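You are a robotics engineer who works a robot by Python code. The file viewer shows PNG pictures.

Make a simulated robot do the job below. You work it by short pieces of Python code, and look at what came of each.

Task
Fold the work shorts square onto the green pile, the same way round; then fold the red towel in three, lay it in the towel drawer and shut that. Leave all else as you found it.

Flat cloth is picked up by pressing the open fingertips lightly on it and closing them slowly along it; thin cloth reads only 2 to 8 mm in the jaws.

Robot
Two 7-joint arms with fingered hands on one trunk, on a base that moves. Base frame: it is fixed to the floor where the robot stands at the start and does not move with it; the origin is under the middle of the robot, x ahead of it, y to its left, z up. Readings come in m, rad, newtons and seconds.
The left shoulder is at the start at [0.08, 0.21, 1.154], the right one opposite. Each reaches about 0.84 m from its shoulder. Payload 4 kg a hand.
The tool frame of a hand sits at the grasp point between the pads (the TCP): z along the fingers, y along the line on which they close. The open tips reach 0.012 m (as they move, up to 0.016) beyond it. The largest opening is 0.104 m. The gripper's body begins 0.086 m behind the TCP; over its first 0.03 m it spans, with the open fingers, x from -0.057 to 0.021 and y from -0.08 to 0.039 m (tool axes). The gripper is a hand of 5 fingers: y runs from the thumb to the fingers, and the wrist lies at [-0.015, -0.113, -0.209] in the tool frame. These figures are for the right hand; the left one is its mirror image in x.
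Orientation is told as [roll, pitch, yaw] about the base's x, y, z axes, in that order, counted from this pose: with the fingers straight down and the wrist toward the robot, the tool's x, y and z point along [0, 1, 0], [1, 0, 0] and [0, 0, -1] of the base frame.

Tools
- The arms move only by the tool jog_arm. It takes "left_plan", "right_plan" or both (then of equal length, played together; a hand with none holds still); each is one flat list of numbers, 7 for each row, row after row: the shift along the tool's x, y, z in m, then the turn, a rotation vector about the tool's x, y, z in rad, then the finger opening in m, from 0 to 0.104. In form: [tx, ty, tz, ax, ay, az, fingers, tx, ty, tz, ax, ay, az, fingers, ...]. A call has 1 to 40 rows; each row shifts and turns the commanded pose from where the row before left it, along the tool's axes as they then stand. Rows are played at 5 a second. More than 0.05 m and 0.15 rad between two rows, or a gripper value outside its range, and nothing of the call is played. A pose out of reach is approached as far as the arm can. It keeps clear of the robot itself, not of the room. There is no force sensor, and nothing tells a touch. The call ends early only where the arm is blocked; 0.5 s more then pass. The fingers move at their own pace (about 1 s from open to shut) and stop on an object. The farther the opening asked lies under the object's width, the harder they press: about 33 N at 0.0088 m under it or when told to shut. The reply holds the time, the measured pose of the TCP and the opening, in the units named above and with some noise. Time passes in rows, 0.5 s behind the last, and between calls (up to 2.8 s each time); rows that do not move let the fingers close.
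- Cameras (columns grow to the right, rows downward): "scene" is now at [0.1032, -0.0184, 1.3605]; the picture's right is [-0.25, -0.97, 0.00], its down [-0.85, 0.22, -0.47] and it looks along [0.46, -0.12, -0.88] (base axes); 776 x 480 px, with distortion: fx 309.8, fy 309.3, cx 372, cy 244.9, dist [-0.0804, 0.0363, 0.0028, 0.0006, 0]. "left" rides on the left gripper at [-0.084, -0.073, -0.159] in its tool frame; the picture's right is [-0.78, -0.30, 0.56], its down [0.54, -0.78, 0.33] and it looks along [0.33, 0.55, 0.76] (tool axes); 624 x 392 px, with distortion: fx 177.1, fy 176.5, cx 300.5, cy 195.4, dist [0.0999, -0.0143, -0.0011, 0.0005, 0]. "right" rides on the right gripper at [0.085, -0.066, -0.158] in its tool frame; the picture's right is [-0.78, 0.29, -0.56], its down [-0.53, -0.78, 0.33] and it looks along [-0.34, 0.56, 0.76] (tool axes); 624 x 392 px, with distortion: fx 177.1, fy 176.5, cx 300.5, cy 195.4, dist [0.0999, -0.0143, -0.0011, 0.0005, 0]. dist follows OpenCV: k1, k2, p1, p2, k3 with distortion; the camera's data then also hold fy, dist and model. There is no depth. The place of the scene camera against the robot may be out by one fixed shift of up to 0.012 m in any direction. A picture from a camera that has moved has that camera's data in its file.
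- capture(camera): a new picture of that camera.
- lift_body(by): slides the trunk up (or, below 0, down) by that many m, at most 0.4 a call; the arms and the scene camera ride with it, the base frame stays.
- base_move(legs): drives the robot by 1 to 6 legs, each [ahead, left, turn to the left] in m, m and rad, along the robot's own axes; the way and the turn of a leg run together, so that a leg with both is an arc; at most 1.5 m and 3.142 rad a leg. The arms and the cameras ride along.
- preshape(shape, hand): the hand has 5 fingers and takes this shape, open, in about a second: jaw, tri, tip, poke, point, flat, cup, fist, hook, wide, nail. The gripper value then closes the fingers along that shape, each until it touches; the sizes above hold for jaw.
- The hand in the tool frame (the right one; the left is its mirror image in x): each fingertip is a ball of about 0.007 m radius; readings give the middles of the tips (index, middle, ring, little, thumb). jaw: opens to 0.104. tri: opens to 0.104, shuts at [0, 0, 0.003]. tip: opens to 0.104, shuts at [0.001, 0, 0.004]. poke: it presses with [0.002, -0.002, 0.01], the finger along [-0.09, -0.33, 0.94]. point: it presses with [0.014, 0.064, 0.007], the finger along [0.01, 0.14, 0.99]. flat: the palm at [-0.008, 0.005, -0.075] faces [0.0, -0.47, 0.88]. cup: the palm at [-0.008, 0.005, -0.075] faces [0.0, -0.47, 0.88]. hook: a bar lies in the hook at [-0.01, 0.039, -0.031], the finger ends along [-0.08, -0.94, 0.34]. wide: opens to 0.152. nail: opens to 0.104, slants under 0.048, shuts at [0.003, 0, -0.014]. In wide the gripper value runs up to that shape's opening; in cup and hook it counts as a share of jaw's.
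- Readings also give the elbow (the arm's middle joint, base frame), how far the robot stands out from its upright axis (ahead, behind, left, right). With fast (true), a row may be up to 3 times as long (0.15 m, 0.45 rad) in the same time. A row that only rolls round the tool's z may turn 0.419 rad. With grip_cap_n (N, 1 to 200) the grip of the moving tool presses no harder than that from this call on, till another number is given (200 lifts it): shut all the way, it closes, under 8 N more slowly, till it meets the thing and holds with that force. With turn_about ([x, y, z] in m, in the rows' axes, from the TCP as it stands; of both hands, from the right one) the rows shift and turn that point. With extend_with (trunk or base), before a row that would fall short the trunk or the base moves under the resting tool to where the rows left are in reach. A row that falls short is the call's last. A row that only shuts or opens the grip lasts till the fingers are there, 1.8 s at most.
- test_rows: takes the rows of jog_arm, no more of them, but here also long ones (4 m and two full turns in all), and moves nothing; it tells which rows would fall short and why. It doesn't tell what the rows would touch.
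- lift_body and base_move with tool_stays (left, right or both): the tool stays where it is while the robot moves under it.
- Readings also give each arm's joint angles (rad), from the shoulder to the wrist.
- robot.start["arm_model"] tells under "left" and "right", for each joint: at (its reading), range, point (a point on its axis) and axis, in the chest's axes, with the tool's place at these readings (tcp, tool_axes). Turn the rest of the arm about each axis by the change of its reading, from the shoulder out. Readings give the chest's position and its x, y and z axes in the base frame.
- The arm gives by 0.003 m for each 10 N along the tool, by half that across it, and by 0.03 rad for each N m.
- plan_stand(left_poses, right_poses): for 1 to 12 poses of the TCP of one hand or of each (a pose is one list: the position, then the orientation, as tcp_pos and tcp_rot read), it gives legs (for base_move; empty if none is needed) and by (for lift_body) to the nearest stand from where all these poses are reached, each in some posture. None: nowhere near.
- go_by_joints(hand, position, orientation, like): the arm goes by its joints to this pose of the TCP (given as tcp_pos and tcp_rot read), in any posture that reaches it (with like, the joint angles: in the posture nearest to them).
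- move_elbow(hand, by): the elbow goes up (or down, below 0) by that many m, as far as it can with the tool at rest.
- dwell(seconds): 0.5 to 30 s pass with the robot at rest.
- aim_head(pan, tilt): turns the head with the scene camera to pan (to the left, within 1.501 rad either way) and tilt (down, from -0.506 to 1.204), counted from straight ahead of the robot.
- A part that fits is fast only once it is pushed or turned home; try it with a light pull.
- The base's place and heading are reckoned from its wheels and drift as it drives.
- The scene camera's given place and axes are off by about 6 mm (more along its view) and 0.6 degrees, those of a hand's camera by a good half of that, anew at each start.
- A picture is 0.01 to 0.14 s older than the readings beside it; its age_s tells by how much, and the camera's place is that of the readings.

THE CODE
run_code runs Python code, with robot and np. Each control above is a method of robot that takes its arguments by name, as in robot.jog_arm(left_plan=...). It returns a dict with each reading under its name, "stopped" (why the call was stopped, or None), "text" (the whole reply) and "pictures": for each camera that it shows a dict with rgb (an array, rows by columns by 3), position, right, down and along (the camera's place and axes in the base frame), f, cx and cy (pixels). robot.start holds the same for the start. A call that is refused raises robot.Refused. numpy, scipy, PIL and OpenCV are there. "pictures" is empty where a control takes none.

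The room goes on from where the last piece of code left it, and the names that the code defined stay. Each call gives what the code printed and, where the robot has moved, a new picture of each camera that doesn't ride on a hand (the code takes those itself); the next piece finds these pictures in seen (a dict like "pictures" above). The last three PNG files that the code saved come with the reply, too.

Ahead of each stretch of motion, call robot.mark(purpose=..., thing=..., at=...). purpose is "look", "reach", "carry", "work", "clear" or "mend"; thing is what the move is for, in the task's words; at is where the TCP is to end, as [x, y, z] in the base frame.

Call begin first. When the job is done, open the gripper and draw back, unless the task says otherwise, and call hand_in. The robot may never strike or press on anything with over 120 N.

Request:
begin()

```text
The code runs in /workdir/runs/start0.
time_s: 0.0
left_tcp_pos: [0.4575, 0.141, 0.8871]
left_tcp_rot: [0.0, 0.002, 0.002]
left_opening: 0.1037
left_shape: jaw
left_fingertips: [[-0.0065, 0.0574, 0.0028], [0.0118, 0.0594, 0.0038], [0.0278, 0.0599, 0.0002], [0.0429, 0.0576, -0.019], [0.0005, -0.0588, 0.0009]]
left_joint angles: [-0.108, 0.333, -0.108, 2.063, -0.099, -1.761, 0.173]
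left_elbow: [0.159, 0.204, 0.864]
right_tcp_pos: [0.3984, -0.2424, 0.8107]
right_tcp_rot: [-0.002, 0.002, 0.003]
right_opening: 0.1036
right_shape: jaw
right_fingertips: [[0.0061, 0.0576, 0.0035], [-0.0105, 0.0589, 0.0041], [-0.0279, 0.059, 0.0001], [-0.0433, 0.0561, -0.019], [-0.0004, -0.0593, 0.0032]]
right_joint angles: [0.195, -0.075, 0.031, 2.159, 0.14, -1.452, -0.201]
right_elbow: [0.038, -0.201, 0.856]
trunk travel left (down, up): [-0.529, 0.311]
robot x, y, heading: [0.0016, 0.0004, -0.002]
stands out: [0.53, 0.27, 0.28, 0.31]
chest position: [0.002, -0.0002, 1.1537]
chest axes: [[1.0, 0.0, -0.0017], [0.0, 1.0, 0.0002], [0.0017, -0.0002, 1.0]]
head pan, tilt: [-0.251, 1.077]
at 0 s; pictures: scene
```

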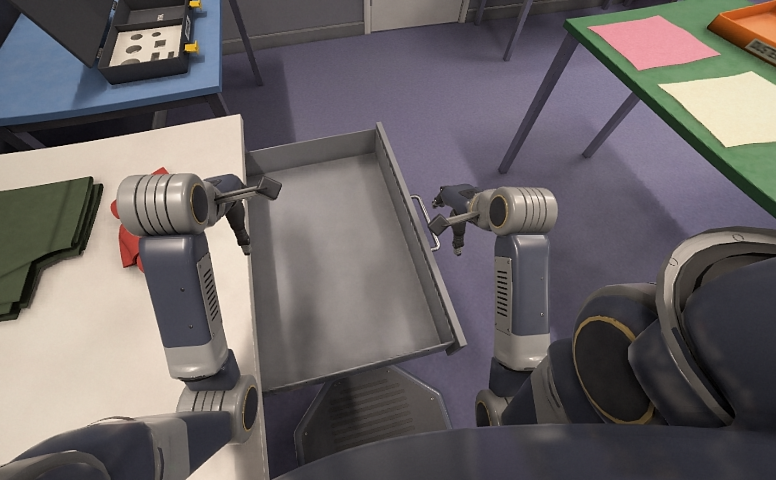

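```python
import json
from PIL import Image
def show(d,ind=0):
    for k,v in d.items():
        if k=='pictures':
            for c,p in v.items():
                print(c,{kk:vv for kk,vv in p.items() if kk!='rgb'})
        elif k!='text': print(k,v)
show(robot.start)
print([m for m in dir(robot) if not m.startswith('_')])
for c in ['left','right']:
    r=robot.capture(camera=c)
    Image.fromarray(r['pictures'][c]['rgb']).resize((1248,784),Image.LANCZOS).save(f'{c}.png')
show(r)
```

```text
stopped None
time_s 0.0
left_tcp_pos [0.4575, 0.141, 0.8871]
left_tcp_rot [0.0, 0.002, 0.002]
left_opening 0.1037
left_shape jaw
left_fingertips [[-0.0065, 0.0574, 0.0028], [0.0118, 0.0594, 0.0038], [0.0278, 0.0599, 0.0002], [0.0429, 0.0576, -0.019], [0.0005, -0.0588, 0.0009]]
left_joint angles [-0.108, 0.333, -0.108, 2.063, -0.099, -1.761, 0.173]
left_elbow [0.159, 0.204, 0.864]
right_tcp_pos [0.3984, -0.2424, 0.8107]
right_tcp_rot [-0.002, 0.002, 0.003]
right_opening 0.1036
right_shape jaw
right_fingertips [[0.0061, 0.0576, 0.0035], [-0.0105, 0.0589, 0.0041], [-0.0279, 0.059, 0.0001], [-0.0433, 0.0561, -0.019], [-0.0004, -0.0593, 0.0032]]
right_joint angles [0.195, -0.075, 0.031, 2.159, 0.14, -1.452, -0.201]
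right_elbow [0.038, -0.201, 0.856]
trunk travel left (down, up) [-0.529, 0.311]
robot x, y, heading [0.0016, 0.0004, -0.002]
stands out [0.53, 0.27, 0.28, 0.31]
chest position [0.002, -0.0002, 1.1537]
chest axes [[1.0, 0.0, -0.0017], [0.0, 1.0, 0.0002], [0.0017, -0.0002, 1.0]]
head pan, tilt [-0.251, 1.077]
scene {'position': array([ 0.1032, -0.0184,  1.3605]), 'right': array([-2.490e-01, -9.685e-01,  2.000e-04]), 'down': array([-0.8534,  0.2193, -0.4728]), 'along': array([ 0.4579, -0.118 , -0.8811]), 'f': 309.8, 'cx': 372.0, 'cy': 244.9, 'fy': 309.3, 'dist': array([-0.0804,  0.0363,  0.0028,  0.0006,  0.    ]), 'model': 'radial', 'age_s': 0.124}
right {'position': array([ 0.3327, -0.1576,  0.9686]), 'right': array([ 0.2972, -0.7758,  0.5566]), 'down': array([-0.7772, -0.5351, -0.331 ]), 'along': array([ 0.5547, -0.3342, -0.762 ]), 'f': 177.1, 'cx': 300.5, 'cy': 195.4, 'fy': 176.5, 'dist': array([ 0.0999, -0.0143, -0.0011,  0.0005,  0.    ]), 'model': 'radial', 'age_s': 0.129}
left {'position': array([0.3846, 0.0562, 1.046 ]), 'right': array([-0.2977, -0.7758, -0.5564]), 'down': array([-0.7794,  0.5341, -0.3275]), 'along': array([ 0.5512,  0.3361, -0.7636]), 'f': 177.1, 'cx': 300.5, 'cy': 195.4, 'fy': 176.5, 'dist': array([ 0.0999, -0.0143, -0.0011,  0.0005,  0.    ]), 'model': 'radial', 'age_s': 0.129}
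arm_model {'left': {'at': [-0.10804, 0.33318, -0.10751, 2.06211, -0.09948, -1.76069, 0.17226], 'range': [[-1.8675, 1.8675], [-1.15192, 2.16421], [-2.56563, 2.56563], [0.03491, 2.56563], [-2.86234, 2.86234], [-2.00713, 2.00713], [-3.00197, 3.00197]], 'point': [[0.0779, 0.2102, 0.0702], [0.078, 0.2102, 0.0002], [0.1075, 0.207, -0.0848], [0.1576, 0.2037, -0.2897], [0.2064, 0.1903, -0.2057], [0.3408, 0.1563, -0.056], [0.383, 0.1564, -0.1118]], 'axis': [[-0.0017, 0.0002, 1.0], [-0.1079, -0.9942, 0.0], [-0.3268, 0.0355, 0.9444], [-0.208, -0.9775, -0.0353], [-0.6587, 0.1666, -0.7337], [-0.1351, -0.9855, -0.1025], [-0.6026, -0.0004, 0.7981]], 'slides': [False, False, False, False, False, False, False], 'tcp': [0.4545, 0.1414, -0.2651], 'tool_axes': [[-0.0018, 1.0, -0.0009], [1.0, 0.0018, 0.001], [0.001, -0.0009, -1.0]]}, 'right': {'at': [0.19495, -0.07522, 0.03176, 2.1588, 0.1391, -1.45176, -0.20141], 'range': [[-1.8675, 1.8675], [-1.15192, 2.16421], [-2.56563, 2.56563], [0.03491, 2.56563], [-2.86234, 2.86234], [-2.00713, 2.00713], [-3.00197, 3.00197]], 'point': [[0.0779, -0.2098, 0.0703], [0.078, -0.2098, 0.0003], [0.0716, -0.2085, -0.0895], [0.037, -0.201, -0.2975], [0.1089, -0.2174, -0.2328], [0.282, -0.2571, -0.1324], [0.3242, -0.2571, -0.1883]], 'axis': [[0.0017, -0.0002, -1.0], [-0.1937, -0.9811, -0.0001], [-0.072, 0.0144, -0.9973], [-0.2246, -0.9744, 0.0022], [0.8485, -0.1945, 0.4921], [-0.156, -0.9806, -0.1185], [0.6028, 0.0005, -0.7979]], 'slides': [False, False, False, False, False, False, False], 'tcp': [0.3957, -0.2421, -0.3415], 'tool_axes': [[-0.0036, 1.0, -0.0021], [1.0, 0.0036, 0.0012], [0.0012, -0.0021, -1.0]]}}
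['Refused', 'start']
stopped None
taken 
right {'position': array([ 0.3327, -0.1576,  0.9686]), 'right': array([ 0.2972, -0.7758,  0.5566]), 'down': array([-0.7772, -0.5351, -0.331 ]), 'along': array([ 0.5547, -0.3342, -0.762 ]), 'f': 177.1, 'cx': 300.5, 'cy': 195.4, 'fy': 176.5, 'dist': array([ 0.0999, -0.0143, -0.0011,  0.0005,  0.    ]), 'model': 'radial', 'age_s': 0.129}
at 0 s; pictures: left.png, right.png
```

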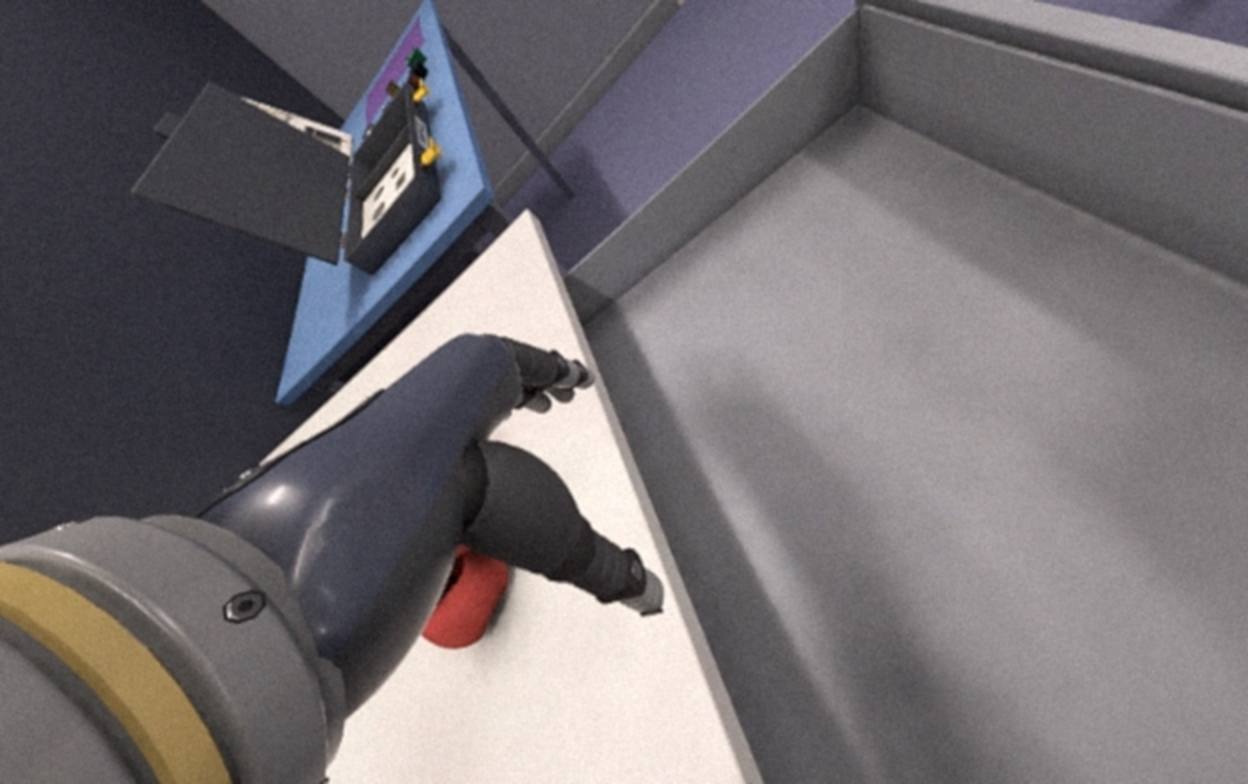

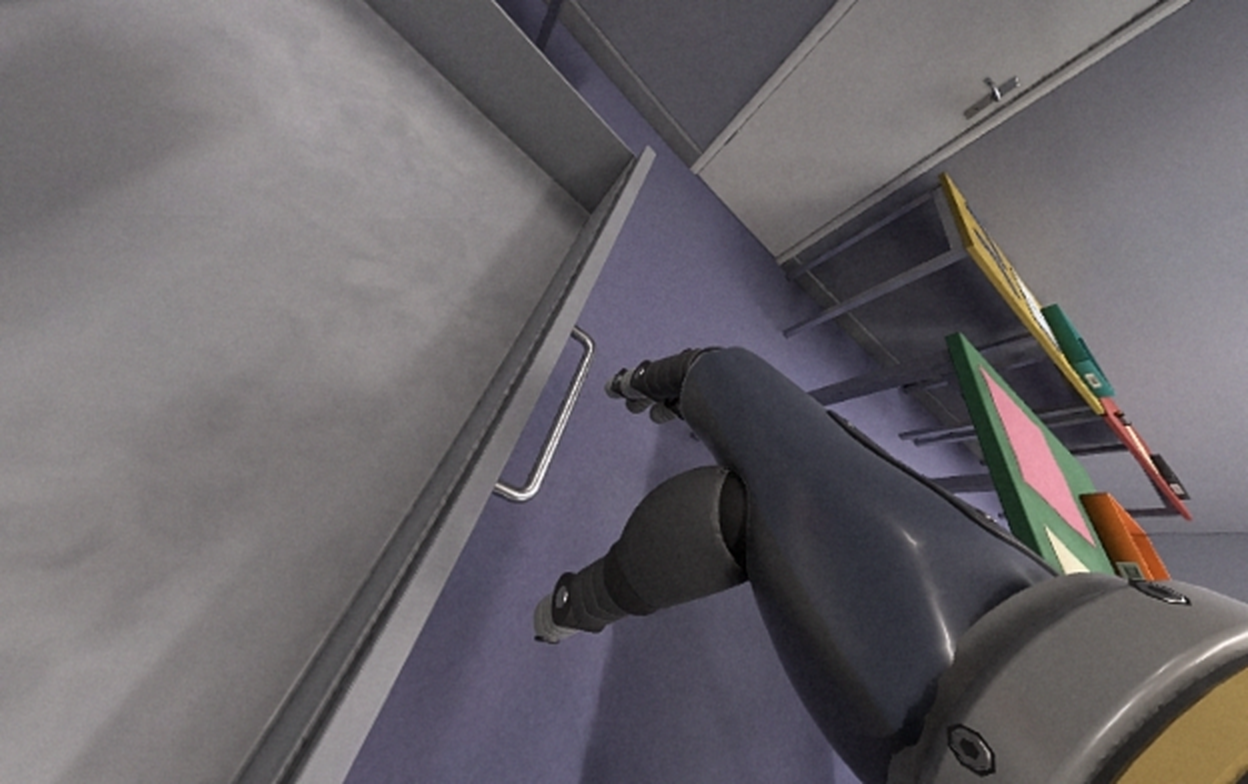

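```python
robot.mark(purpose="look", thing="work shorts, green pile and red towel", at=[0.4575,0.141,0.8871])
S0=robot.start['pictures']['scene']
r=robot.aim_head(pan=0.9,tilt=0.95)
show(r)
P1=r['pictures'].get('scene') or robot.capture(camera='scene')['pictures']['scene']
Image.fromarray(P1['rgb']).resize((1552,960),Image.LANCZOS).save('s.png')
```

```text
stopped None
time_s 1.8
left_tcp_pos [0.4573, 0.1412, 0.8869]
left_tcp_rot [0.0, 0.003, 0.002]
left_opening 0.1037
left_shape jaw
left_fingertips [[-0.0065, 0.0574, 0.0028], [0.0118, 0.0594, 0.0038], [0.0278, 0.0599, 0.0002], [0.0429, 0.0576, -0.019], [0.0005, -0.0588, 0.0009]]
left_joint angles [-0.108, 0.333, -0.108, 2.061, -0.099, -1.761, 0.173]
left_elbow [0.159, 0.204, 0.864]
right_tcp_pos [0.3981, -0.2423, 0.8106]
right_tcp_rot [-0.002, 0.003, 0.003]
right_opening 0.1036
right_shape jaw
right_fingertips [[0.0061, 0.0576, 0.0035], [-0.0105, 0.0589, 0.0041], [-0.0279, 0.059, 0.0001], [-0.0433, 0.0561, -0.019], [-0.0004, -0.0593, 0.0032]]
right_joint angles [0.195, -0.075, 0.031, 2.159, 0.14, -1.452, -0.201]
right_elbow [0.038, -0.201, 0.856]
trunk travel left (down, up) [-0.529, 0.311]
robot x, y, heading [0.0016, 0.0004, -0.002]
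stands out [0.53, 0.27, 0.28, 0.31]
chest position [0.0019, -0.0002, 1.1537]
chest axes [[1.0, 0.0, -0.0017], [0.0, 1.0, 0.0002], [0.0017, -0.0002, 1.0]]
head pan, tilt [0.902, 0.951]
at 2 s; pictures: scene, s.png
```

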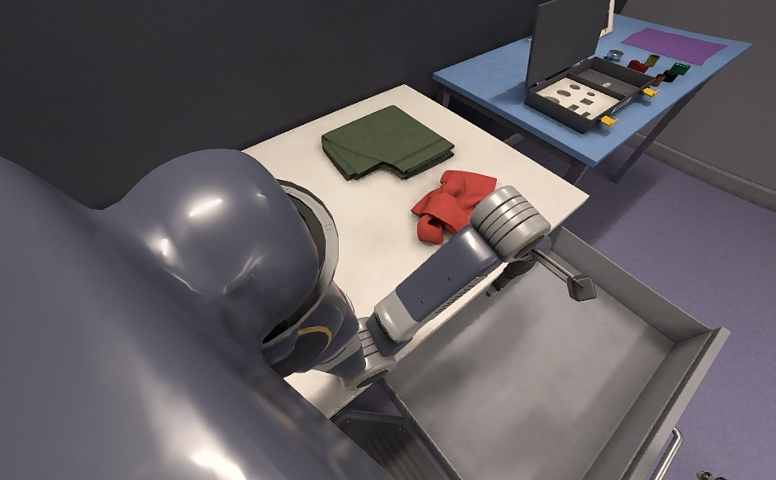

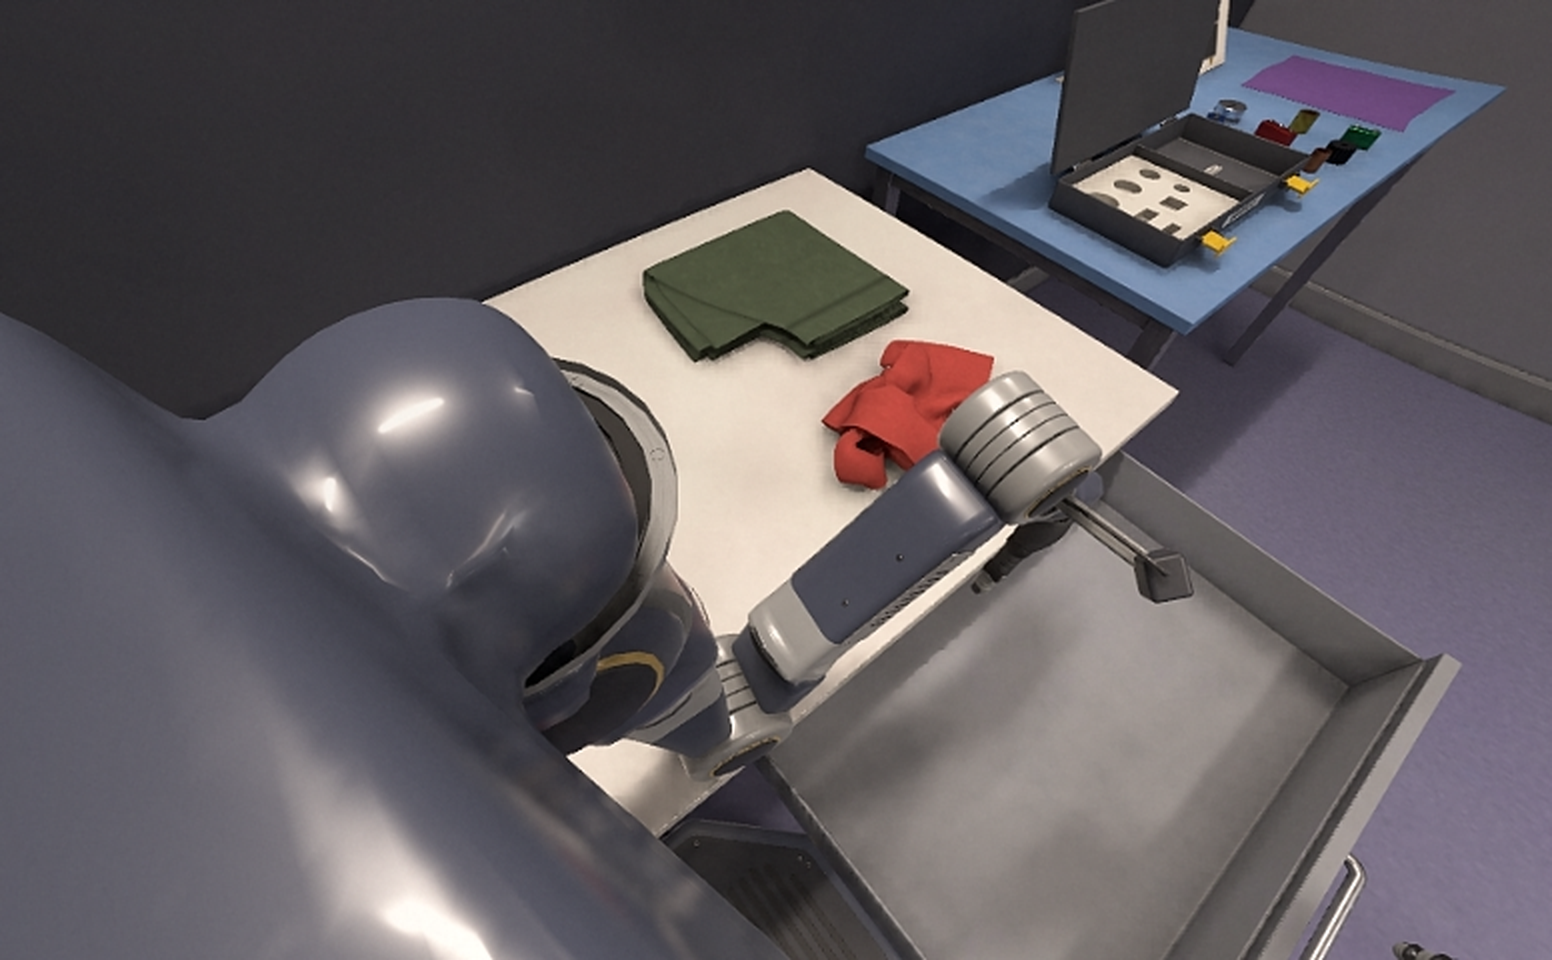

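```python
import cv2
from scipy.spatial.transform import Rotation as Rot
def ray(p,u,v):
    K=np.array([[p['f'],0,p['cx']],[0,p.get('fy',p['f']),p['cy']],[0,0,1.]])
    xy=cv2.undistortPointsIter(np.array([[[u,v]]],float),K,np.array(p['dist'],float),None,None,(cv2.TERM_CRITERIA_COUNT|cv2.TERM_CRITERIA_EPS,100,1e-9))[0,0]
    d=xy[0]*np.array(p['right'])+xy[1]*np.array(p['down'])+np.array(p['along'])
    return np.array(p['position'],float),d/np.linalg.norm(d)
def onz(p,u,v,z):
    o,d=ray(p,u,v); return o+d*(z-o[2])/d[2]
def proj(p,X):
    X=np.atleast_2d(np.array(X,float))-np.array(p['position'])
    c=np.stack([X@np.array(p['right']),X@np.array(p['down']),X@np.array(p['along'])],1)
    x=c[:,0]/c[:,2];y=c[:,1]/c[:,2];r2=x*x+y*y
    k1,k2,p1,p2,k3=p['dist']
    f=1+k1*r2+k2*r2**2+k3*r2**3
    xd=x*f+2*p1*x*y+p2*(r2+2*x*x); yd=y*f+p1*(r2+2*y*y)+2*p2*x*y
    out=np.stack([p['f']*xd+p['cx'],p.get('fy',p['f'])*yd+p['cy']],1)
    out[(c[:,2]<=0.01)|(r2>5)]=-1e4
    return out
def tri(obs):
    A=np.zeros((3,3));b=np.zeros(3);L=[]
    for p,u,v in obs:
        o,d=ray(p,u,v);M=np.eye(3)-np.outer(d,d);A+=M;b+=M@o;L.append((o,M))
    X=np.linalg.solve(A,b)
    return X,[float(np.linalg.norm(M@(X-o))) for o,M in L]
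def up(p,name,k=2,box=None):
    im=Image.fromarray(p['rgb'])
    if box: im=im.crop(box)
    im.resize((int(im.width*k),int(im.height*k)),Image.LANCZOS).save(name)
def cap(c): return robot.capture(camera=c)['pictures'][c]
HL0=robot.start['pictures'].get('left'); 
HL0=cap('left');HR0=cap('right')
r=robot.aim_head(pan=1.5,tilt=0.75)
P2=cap('scene'); up(P2,'s.png')
print({k:v for k,v in P2.items() if k!='rgb'})
# table corner far right
print(tri([(S0,241,114.5),(P1,589.5,196),(HL0,264,105)]))
print(tri([(S0,381,122.5),(P1,729,332),(HR0,326.5,77)]))
```

```text
{'position': array([0.0393, 0.0955, 1.3885]), 'right': array([ 0.9973, -0.0733, -0.0017]), 'down': array([-0.0512, -0.6799, -0.7315]), 'along': array([ 0.0525,  0.7296, -0.6818]), 'f': 309.8, 'cx': 372.0, 'cy': 244.9, 'fy': 309.3, 'dist': array([-0.0804,  0.0363,  0.0028,  0.0006,  0.    ]), 'model': 'radial', 'age_s': 0.12}
(array([0.85546817, 0.15380842, 0.81810374]), [0.004980683351987461, 0.00472356745838473, 0.009172040813622039])
(array([ 0.75312562, -0.20455079,  0.79332086]), [0.006076902101158642, 0.0052612476132157275, 0.010650226685305589])
at 3 s; pictures: scene, s.png
```

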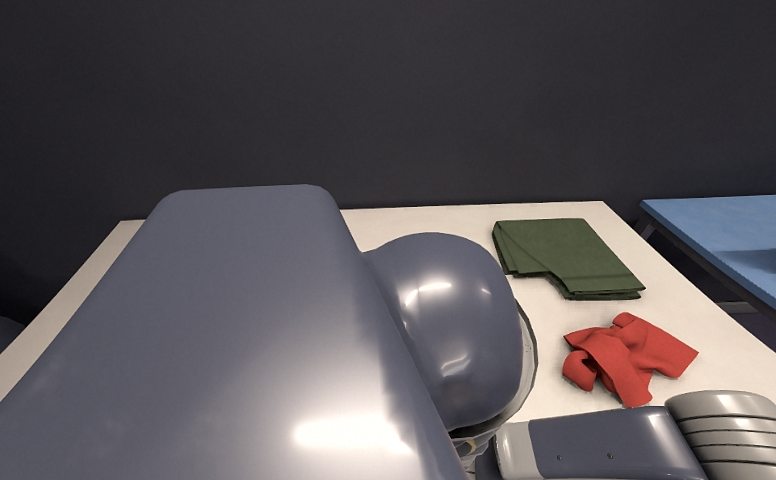

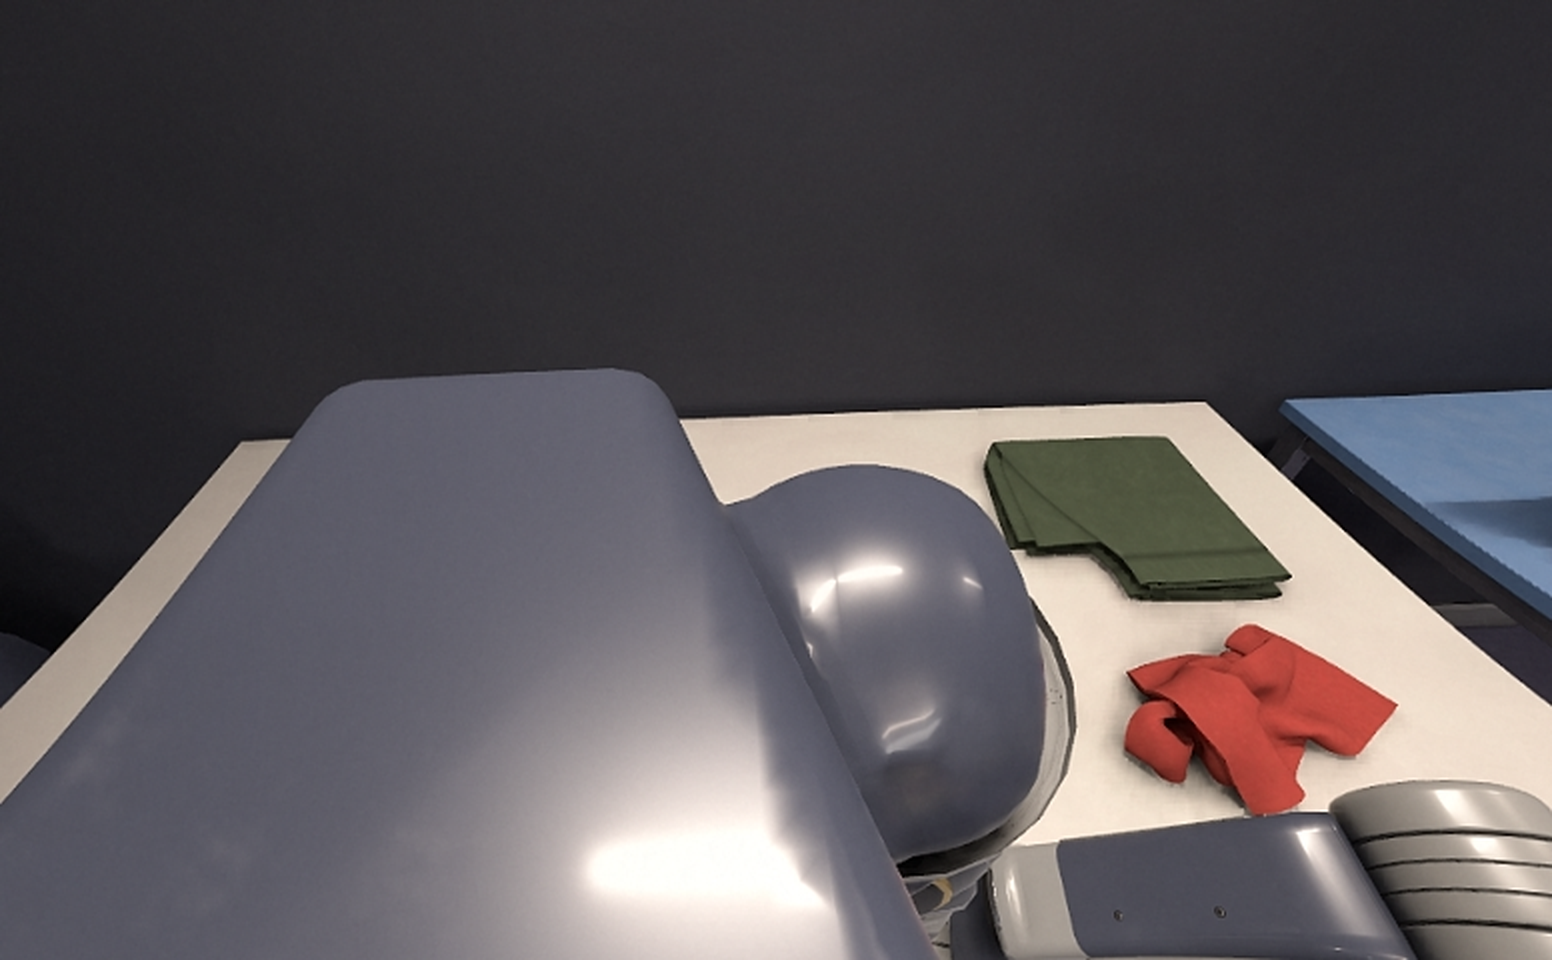

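```python
np.set_printoptions(precision=4,suppress=True)
print('far right corner',tri([(P1,404.5,84),(P2,602.5,201)]))
print('near right',tri([(S0,241,114.5),(P1,589.5,196)]))
print('drawer front far',tri([(S0,381,122.5),(P1,729,332)]))
print('towel corner',tri([(P1,497,178),(P2,698.5,352.5)]))
for z in (0.72,0.76,0.8):
    print(z)
    print(' FR',onz(P1,404.5,84,z),onz(P2,602.5,201,z),' FL',onz(P2,120.5,220.5,z),'left edge',onz(P2,0,354,z))
    print(' NR',onz(S0,241,114.5,z),onz(P1,589.5,196,z),onz(HL0,264,105,z),'edge',onz(S0,267,470,z),onz(HL0,370,391,z))
    print(' drawer',onz(S0,381,122.5,z),onz(S0,466,346,z),onz(S0,262,391,z),onz(S0,246,152,z))
print('green table leg floor',onz(S0,503,173,0),onz(S0,586,157,0))
print('green corner',onz(S0,566,20,0.75),onz(S0,775,200,0.75))
print('blue leg',onz(S0,260,85,0))
up(S0,'s0.png',2)
```

```text
far right corner (array([0.8773, 0.878 , 0.8084]), [7.220104721979549e-05, 7.220104721975959e-05])
near right (array([0.8676, 0.1513, 0.8115]), [0.0014636477366442551, 0.0014636477366443033])
drawer front far (array([ 0.7736, -0.2161,  0.7789]), [0.0016465165013736282, 0.0016465165013737207])
towel corner (array([0.7238, 0.3418, 0.8149]), [0.00045750713648129096, 0.00045750713648128093])
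0.72
 FR [1.0022 1.006  0.72  ] [1.0048 0.9971 0.72  ]  FL [-0.8117  1.0129  0.72  ] left edge [-0.8148  0.504   0.72  ]
 NR [0.992  0.1791 0.72  ] [0.9988 0.1658 0.72  ] [1.0483 0.2066 0.72  ] edge [0.0534 0.1822 0.72  ] [0.2972 0.2074 0.72  ]
 drawer [ 0.8387 -0.2358  0.72  ] [ 0.1646 -0.2302  0.72  ] [0.1823 0.1777 0.72  ] [0.8204 0.1706 0.72  ]
0.76
 FR [0.9457 0.9481 0.76  ] [0.9471 0.9432 0.76  ]  FL [-0.7608  0.958   0.76  ] left edge [-0.7637  0.4795  0.76  ]
 NR [0.9365 0.1667 0.76  ] [0.9425 0.1596 0.76  ] [0.9669 0.1882 0.76  ] edge [0.0565 0.1696 0.76  ] [0.3079 0.1888 0.76  ]
 drawer [ 0.7928 -0.2223  0.76  ] [ 0.1607 -0.217   0.76  ] [0.1774 0.1655 0.76  ] [0.7757 0.1588 0.76  ]
0.8
 FR [0.8893 0.8903 0.8   ] [0.8893 0.8892 0.8   ]  FL [-0.7099  0.9031  0.8   ] left edge [-0.7126  0.4551  0.8   ]
 NR [0.881  0.1544 0.8   ] [0.8862 0.1534 0.8   ] [0.8854 0.1697 0.8   ] edge [0.0597 0.1571 0.8   ] [0.3186 0.1703 0.8   ]
 drawer [ 0.7469 -0.2087  0.8   ] [ 0.1569 -0.2038  0.8   ] [0.1724 0.1532 0.8   ] [0.7309 0.147  0.8   ]
green table leg floor [ 1.0825 -1.0573  0.    ] [ 1.0815 -1.6285  0.    ]
green corner [ 1.2199 -1.1044  0.75  ] [ 0.2976 -1.1099  0.75  ]
blue leg [2.2842 0.2552 0.    ]
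at 3 s; pictures: s0.png
```

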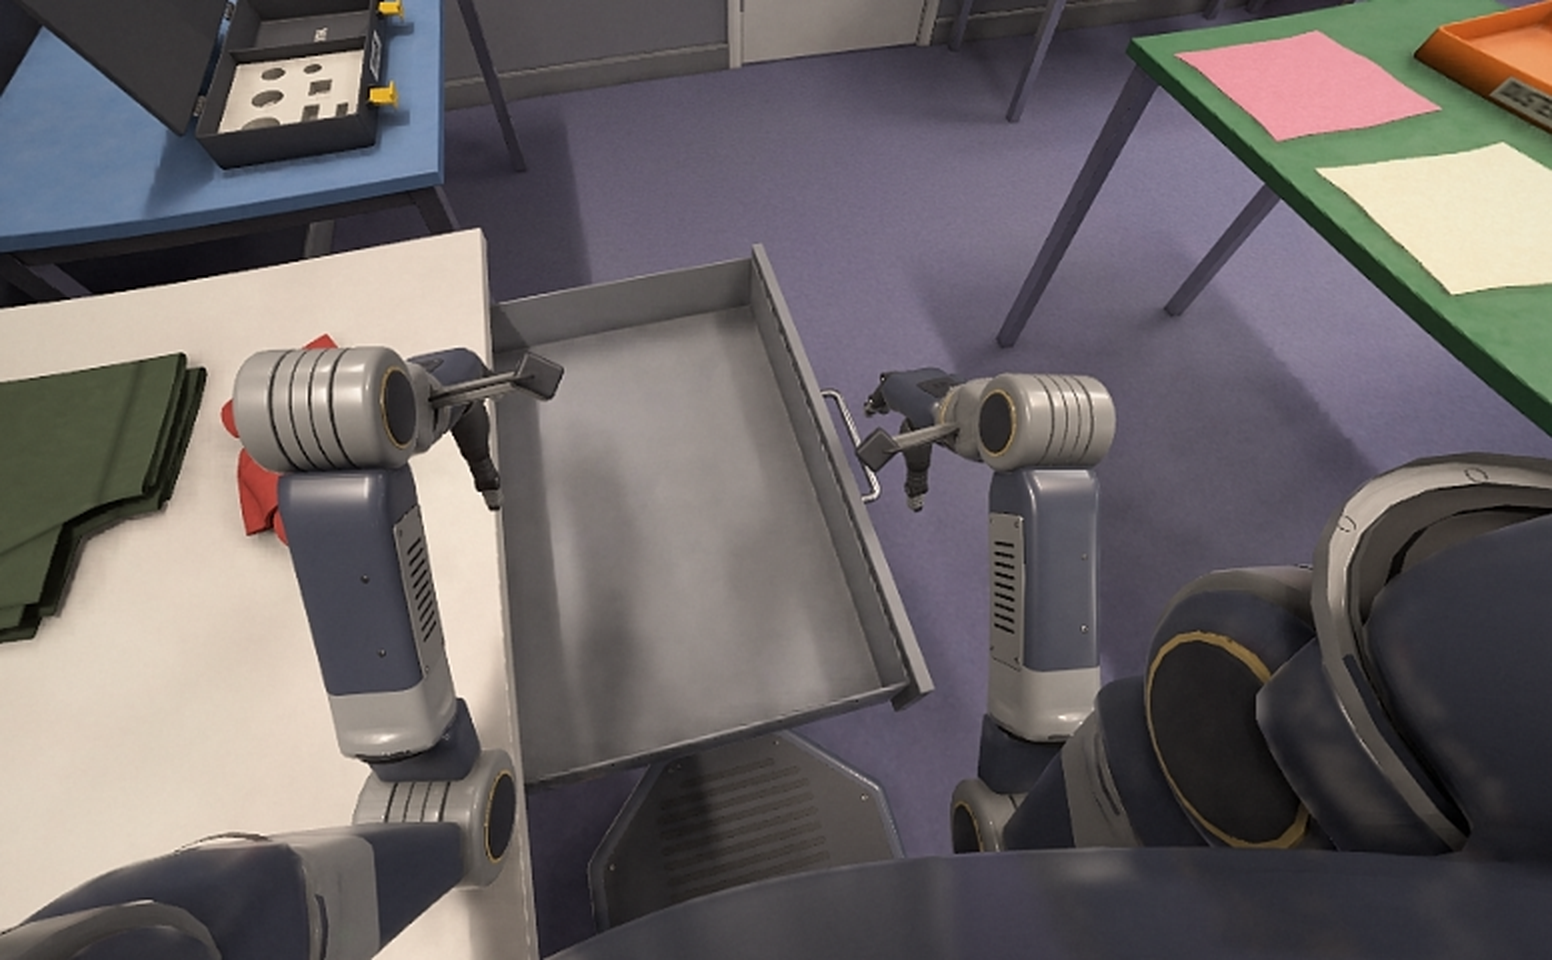

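```python
from scipy.spatial.transform import Slerp
R0=np.array([[0,1,0],[1,0,0],[0,0,-1.]]).T
def RM(rpy): return Rot.from_euler('xyz',rpy).as_matrix()@R0
def RPY(M): return Rot.from_matrix(M@R0.T).as_euler('xyz')
ST={}
CMD={}
def upd(r,sync=()):
    for k,v in r.items():
        if k not in('pictures','text'): ST[k]=v
    for h in sync:
        CMD[h]=[np.array(ST[h+'_tcp_pos'],float),RM(ST[h+'_tcp_rot']),CMD[h][2] if h in CMD else 0.104]
    return r
def brief():
    print('t',ST['time_s'],'stopped',ST['stopped'],'base',ST['robot x, y, heading'],'chest',ST['chest position'])
    for h in('left','right'):
        print(' ',h,ST[h+'_tcp_pos'],ST[h+'_tcp_rot'],'open',ST[h+'_opening'],'elbow',ST[h+'_elbow'],'q',ST[h+'_joint angles'],'err',np.round(np.array(ST[h+'_tcp_pos'])-CMD[h][0],4))
def torows(h,poses):
    p,M,o=CMD[h];rows=[]
    for q,N,op in poses:
        rows+=list(M.T@(np.array(q)-p))+list(Rot.from_matrix(M.T@N).as_rotvec())+[float(np.clip(op,0,0.152))]
        p,M=np.array(q),N
    return [float(x) for x in rows]
def line(a,b,n,ease=True):
    sl=Slerp([0,1],Rot.from_matrix([a[1],b[1]]));out=[]
    for i in range(1,n+1):
        t=i/n; s=(0.5*t+0.5*t*t*(3-2*t)) if ease else t
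        out.append([np.array(a[0])+(np.array(b[0])-np.array(a[0]))*s,sl(s).as_matrix(),a[2]+(b[2]-a[2])*s])
    return out
def need(a,b,v=0.045,w=0.14):
    return int(max(1,np.ceil(1.25*np.linalg.norm(np.array(b[0])-np.array(a[0]))/v),np.ceil(1.25*Rot.from_matrix(a[1].T@b[1]).magnitude()/w)))
def play(L=None,R=None,test=False,**kw):
    n=len(L or R)
    if test:
        a={}
        if L:a['left_plan']=torows('left',L[:40])
        if R:a['right_plan']=torows('right',R[:40])
        r=robot.test_rows(**a);print(r['text']);return r
    for i in range(0,n,40):
        a={}
        if L:a['left_plan']=torows('left',L[i:i+40])
        if R:a['right_plan']=torows('right',R[i:i+40])
        r=robot.jog_arm(**a,**kw);upd(r)
        if L:CMD['left']=list(L[i:i+40][-1])
        if R:CMD['right']=list(R[i:i+40][-1])
        if r['stopped'] or 'short' in r['text']:
            print('!!',r['text']);break
    return r
def pose(p,rpy,o): return [np.array(p,float),RM(rpy),o]
def goto(l=None,r=None,n=None,v=0.045,test=False,**kw):
    if n is None: n=max(need(CMD['left'],l,v) if l else 1,need(CMD['right'],r,v) if r else 1)
    return play(line(CMD['left'],l,n) if l else None,line(CMD['right'],r,n) if r else None,test=test,**kw)
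upd(r,('left','right'))
robot.mark(purpose="reach", thing="work shorts", at=[-0.5,0.1,1.0])
upd(robot.lift_body(by=0.12),('left','right'));brief()
goto(pose([0.33,0.37,1.0],[0,0,0],0.104),pose([0.33,-0.37,1.0],[0,0,0],0.104),test=True)
```

```text
t 5.2 stopped None base [0.0016, 0.0004, -0.002] chest [0.0021, -0.0002, 1.2739]
  left [0.4575, 0.1407, 1.0063] [0.0, 0.003, 0.002] open 0.1037 elbow [0.159, 0.203, 0.984] q [-0.11, 0.332, -0.106, 2.059, -0.101, -1.759, 0.173] err [0. 0. 0.]
  right [0.3982, -0.2427, 0.9302] [-0.002, 0.003, 0.003] open 0.1036 elbow [0.038, -0.201, 0.976] q [0.209, -0.075, 0.019, 2.157, 0.14, -1.452, -0.204] err [0. 0. 0.]
every row is in reach
left fingertips at the last pose, as now bent (base frame): [[0.387, 0.364, 0.998], [0.388, 0.381, 0.997], [0.389, 0.398, 1.001], [0.386, 0.413, 1.02], [0.27, 0.371, 0.999]]
right fingertips at the last pose, as now bent (base frame): [[0.387, -0.364, 0.998], [0.388, -0.381, 0.997], [0.388, -0.398, 1.001], [0.386, -0.413, 1.02], [0.27, -0.37, 0.999]]
at 5 s; pictures: scene
```

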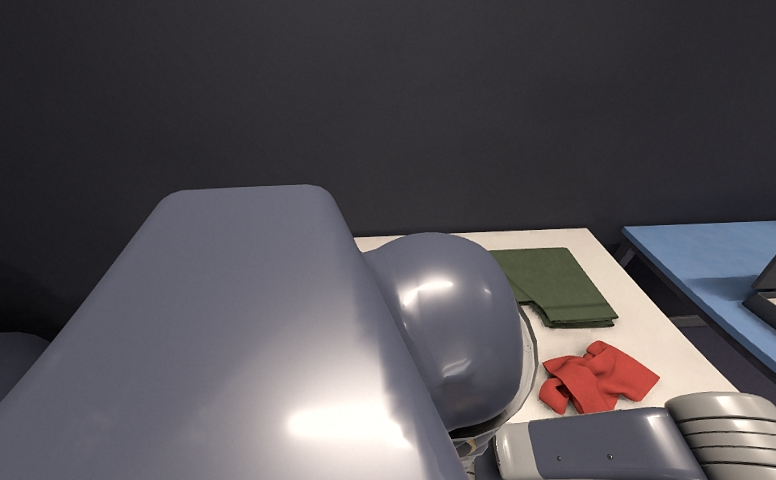

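```python
P3=seen['scene']
print(tri([(P2,602.5,201),(P3,585.5,228),(P1,404.5,84)]))
goto(pose([0.33,0.37,1.0],[0,0,0],0.104),pose([0.33,-0.37,1.0],[0,0,0],0.104));brief()
P4=cap('scene');HL1=cap('left')
r=robot.base_move(legs=[[-0.27,-0.07,np.pi/2]]);upd(r,('left','right'));print(r['text'][:300]);brief()
robot.aim_head(pan=0.0,tilt=0.85)
P5=cap('scene');up(P5,'s.png');up(HL1,'l.png')
```

```text
(array([0.8767, 0.8786, 0.8082]), [0.0008237793315032952, 0.0016990662526036098, 0.0008807778679597116])
t 7.3 stopped None base [0.0016, 0.0004, -0.002] chest [0.0017, -0.0, 1.2739]
  left [0.3294, 0.3705, 1.0003] [-0.003, 0.003, 0.002] open 0.1037 elbow [0.118, 0.224, 0.976] q [0.539, 0.195, 0.407, 2.222, 0.475, -1.957, -0.67] err [-0.0006  0.0005  0.0003]
  right [0.3299, -0.369, 1.0005] [0.002, 0.0, 0.003] open 0.1037 elbow [0.116, -0.224, 0.976] q [0.567, 0.188, 0.372, 2.224, 0.482, -1.951, -0.665] err [-0.0001  0.001   0.0005]
time_s: 11.4
left_tcp_pos: [-0.5293, 0.0707, 1.0007]
left_tcp_rot: [-0.004, -0.003, 1.669]
left_opening: 0.1037
left_shape: jaw
left_fingertips: [[-0.0065, 0.0574, 0.0028], [0.0118, 0.0594, 0.0038], [0.0278, 0.0599, 0.0002], [0.0429, 0.0576, -0.019], [0.0005, -0.0588, 0.0009]]
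left_joint angles: [0.
t 11.4 stopped None base [-0.1306, -0.2202, 1.666] chest [-0.1294, -0.2207, 1.2739]
  left [-0.5293, 0.0707, 1.0007] [-0.004, -0.003, 1.669] open 0.1037 elbow [-0.362, -0.126, 0.976] q [0.538, 0.192, 0.408, 2.224, 0.48, -1.951, -0.67] err [0. 0. 0.]
  right [0.2069, 0.1423, 1.0009] [0.0, 0.0, 1.67] open 0.1037 elbow [0.084, -0.084, 0.976] q [0.567, 0.192, 0.37, 2.222, 0.48, -1.951, -0.665] err [0. 0. 0.]
at 13 s; pictures: scene, s.png, l.png
```

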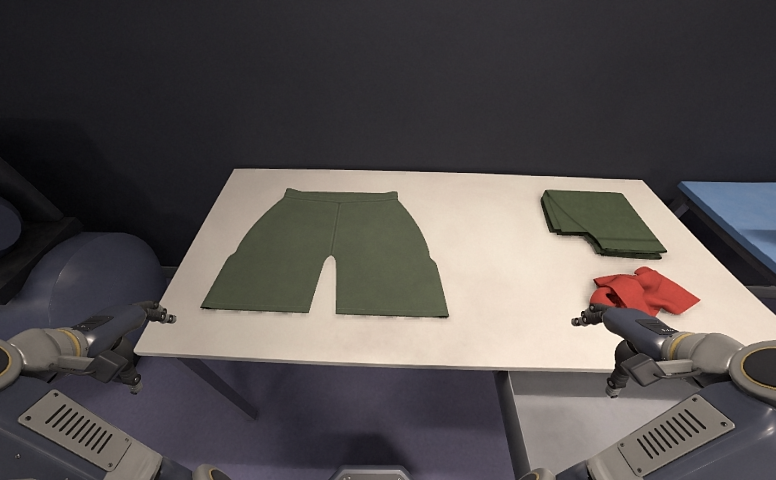

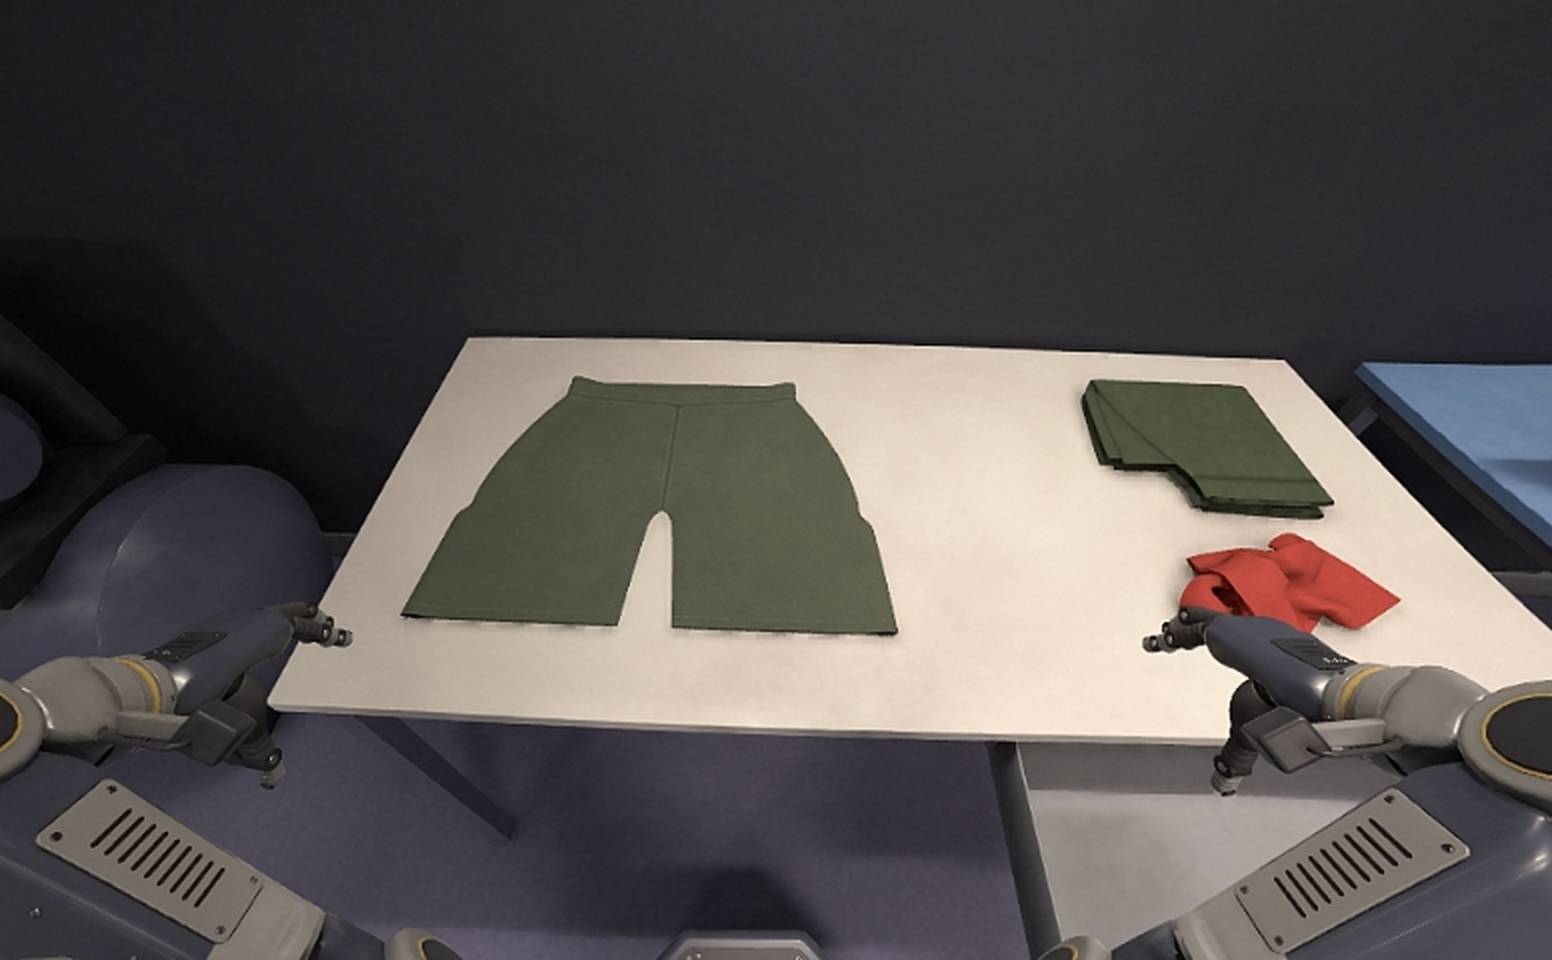

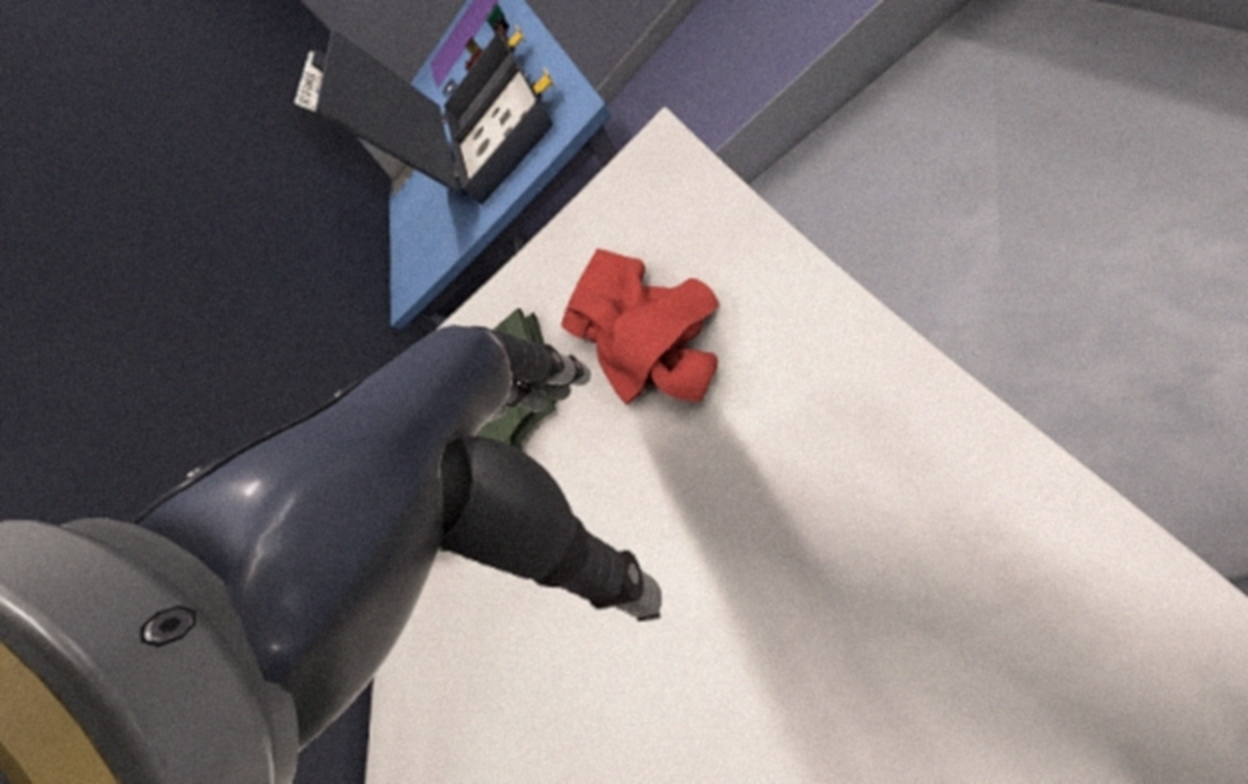

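```python
from PIL import ImageDraw
def ortho(p,x0,x1,y0,y1,z,res=0.001,name=None,grid=0.05,gain=1.0,T=None,gamma=1.0):
    xs=np.arange(x0,x1,res);ys=np.arange(y1,y0,-res)
    X,Y=np.meshgrid(xs,ys);P=np.stack([X.ravel(),Y.ravel(),np.full(X.size,z)],1)
    if T is not None: P=T(P)
    uv=proj(p,P).reshape(X.shape+(2,)).astype(np.float32)
    im=cv2.remap(p['rgb'],uv[...,0],uv[...,1],cv2.INTER_CUBIC)
    im=np.clip(255*(im.astype(float)*gain/255)**gamma,0,255).astype(np.uint8)
    I=Image.fromarray(im)
    if grid:
        d=ImageDraw.Draw(I,'RGBA')
        for g in np.arange(np.ceil(x0/grid)*grid,x1,grid):
            u=(g-x0)/res;d.line([(u,0),(u,I.height)],fill=(0,120,255,70));d.text((u+2,2),f'{g:.2f}',fill=(0,90,255,255))
        for g in np.arange(np.ceil(y0/grid)*grid,y1,grid):
            v=(y1-g)/res;d.line([(0,v),(I.width,v)],fill=(0,120,255,70));d.text((2,v+2),f'{g:.2f}',fill=(0,90,255,255))
    if name:I.save(name)
    return I
ortho(P5,-0.8,1.0,0.05,1.0,0.805,0.0012,'o1.png')
ortho(P2,0.3,0.9,0.2,0.95,0.835,0.0007,'o2.png',gamma=0.6)
up(P1,'c.png',7,(310,95,470,190))
```

```text
at 13 s; pictures: o1.png, o2.png, c.png
```

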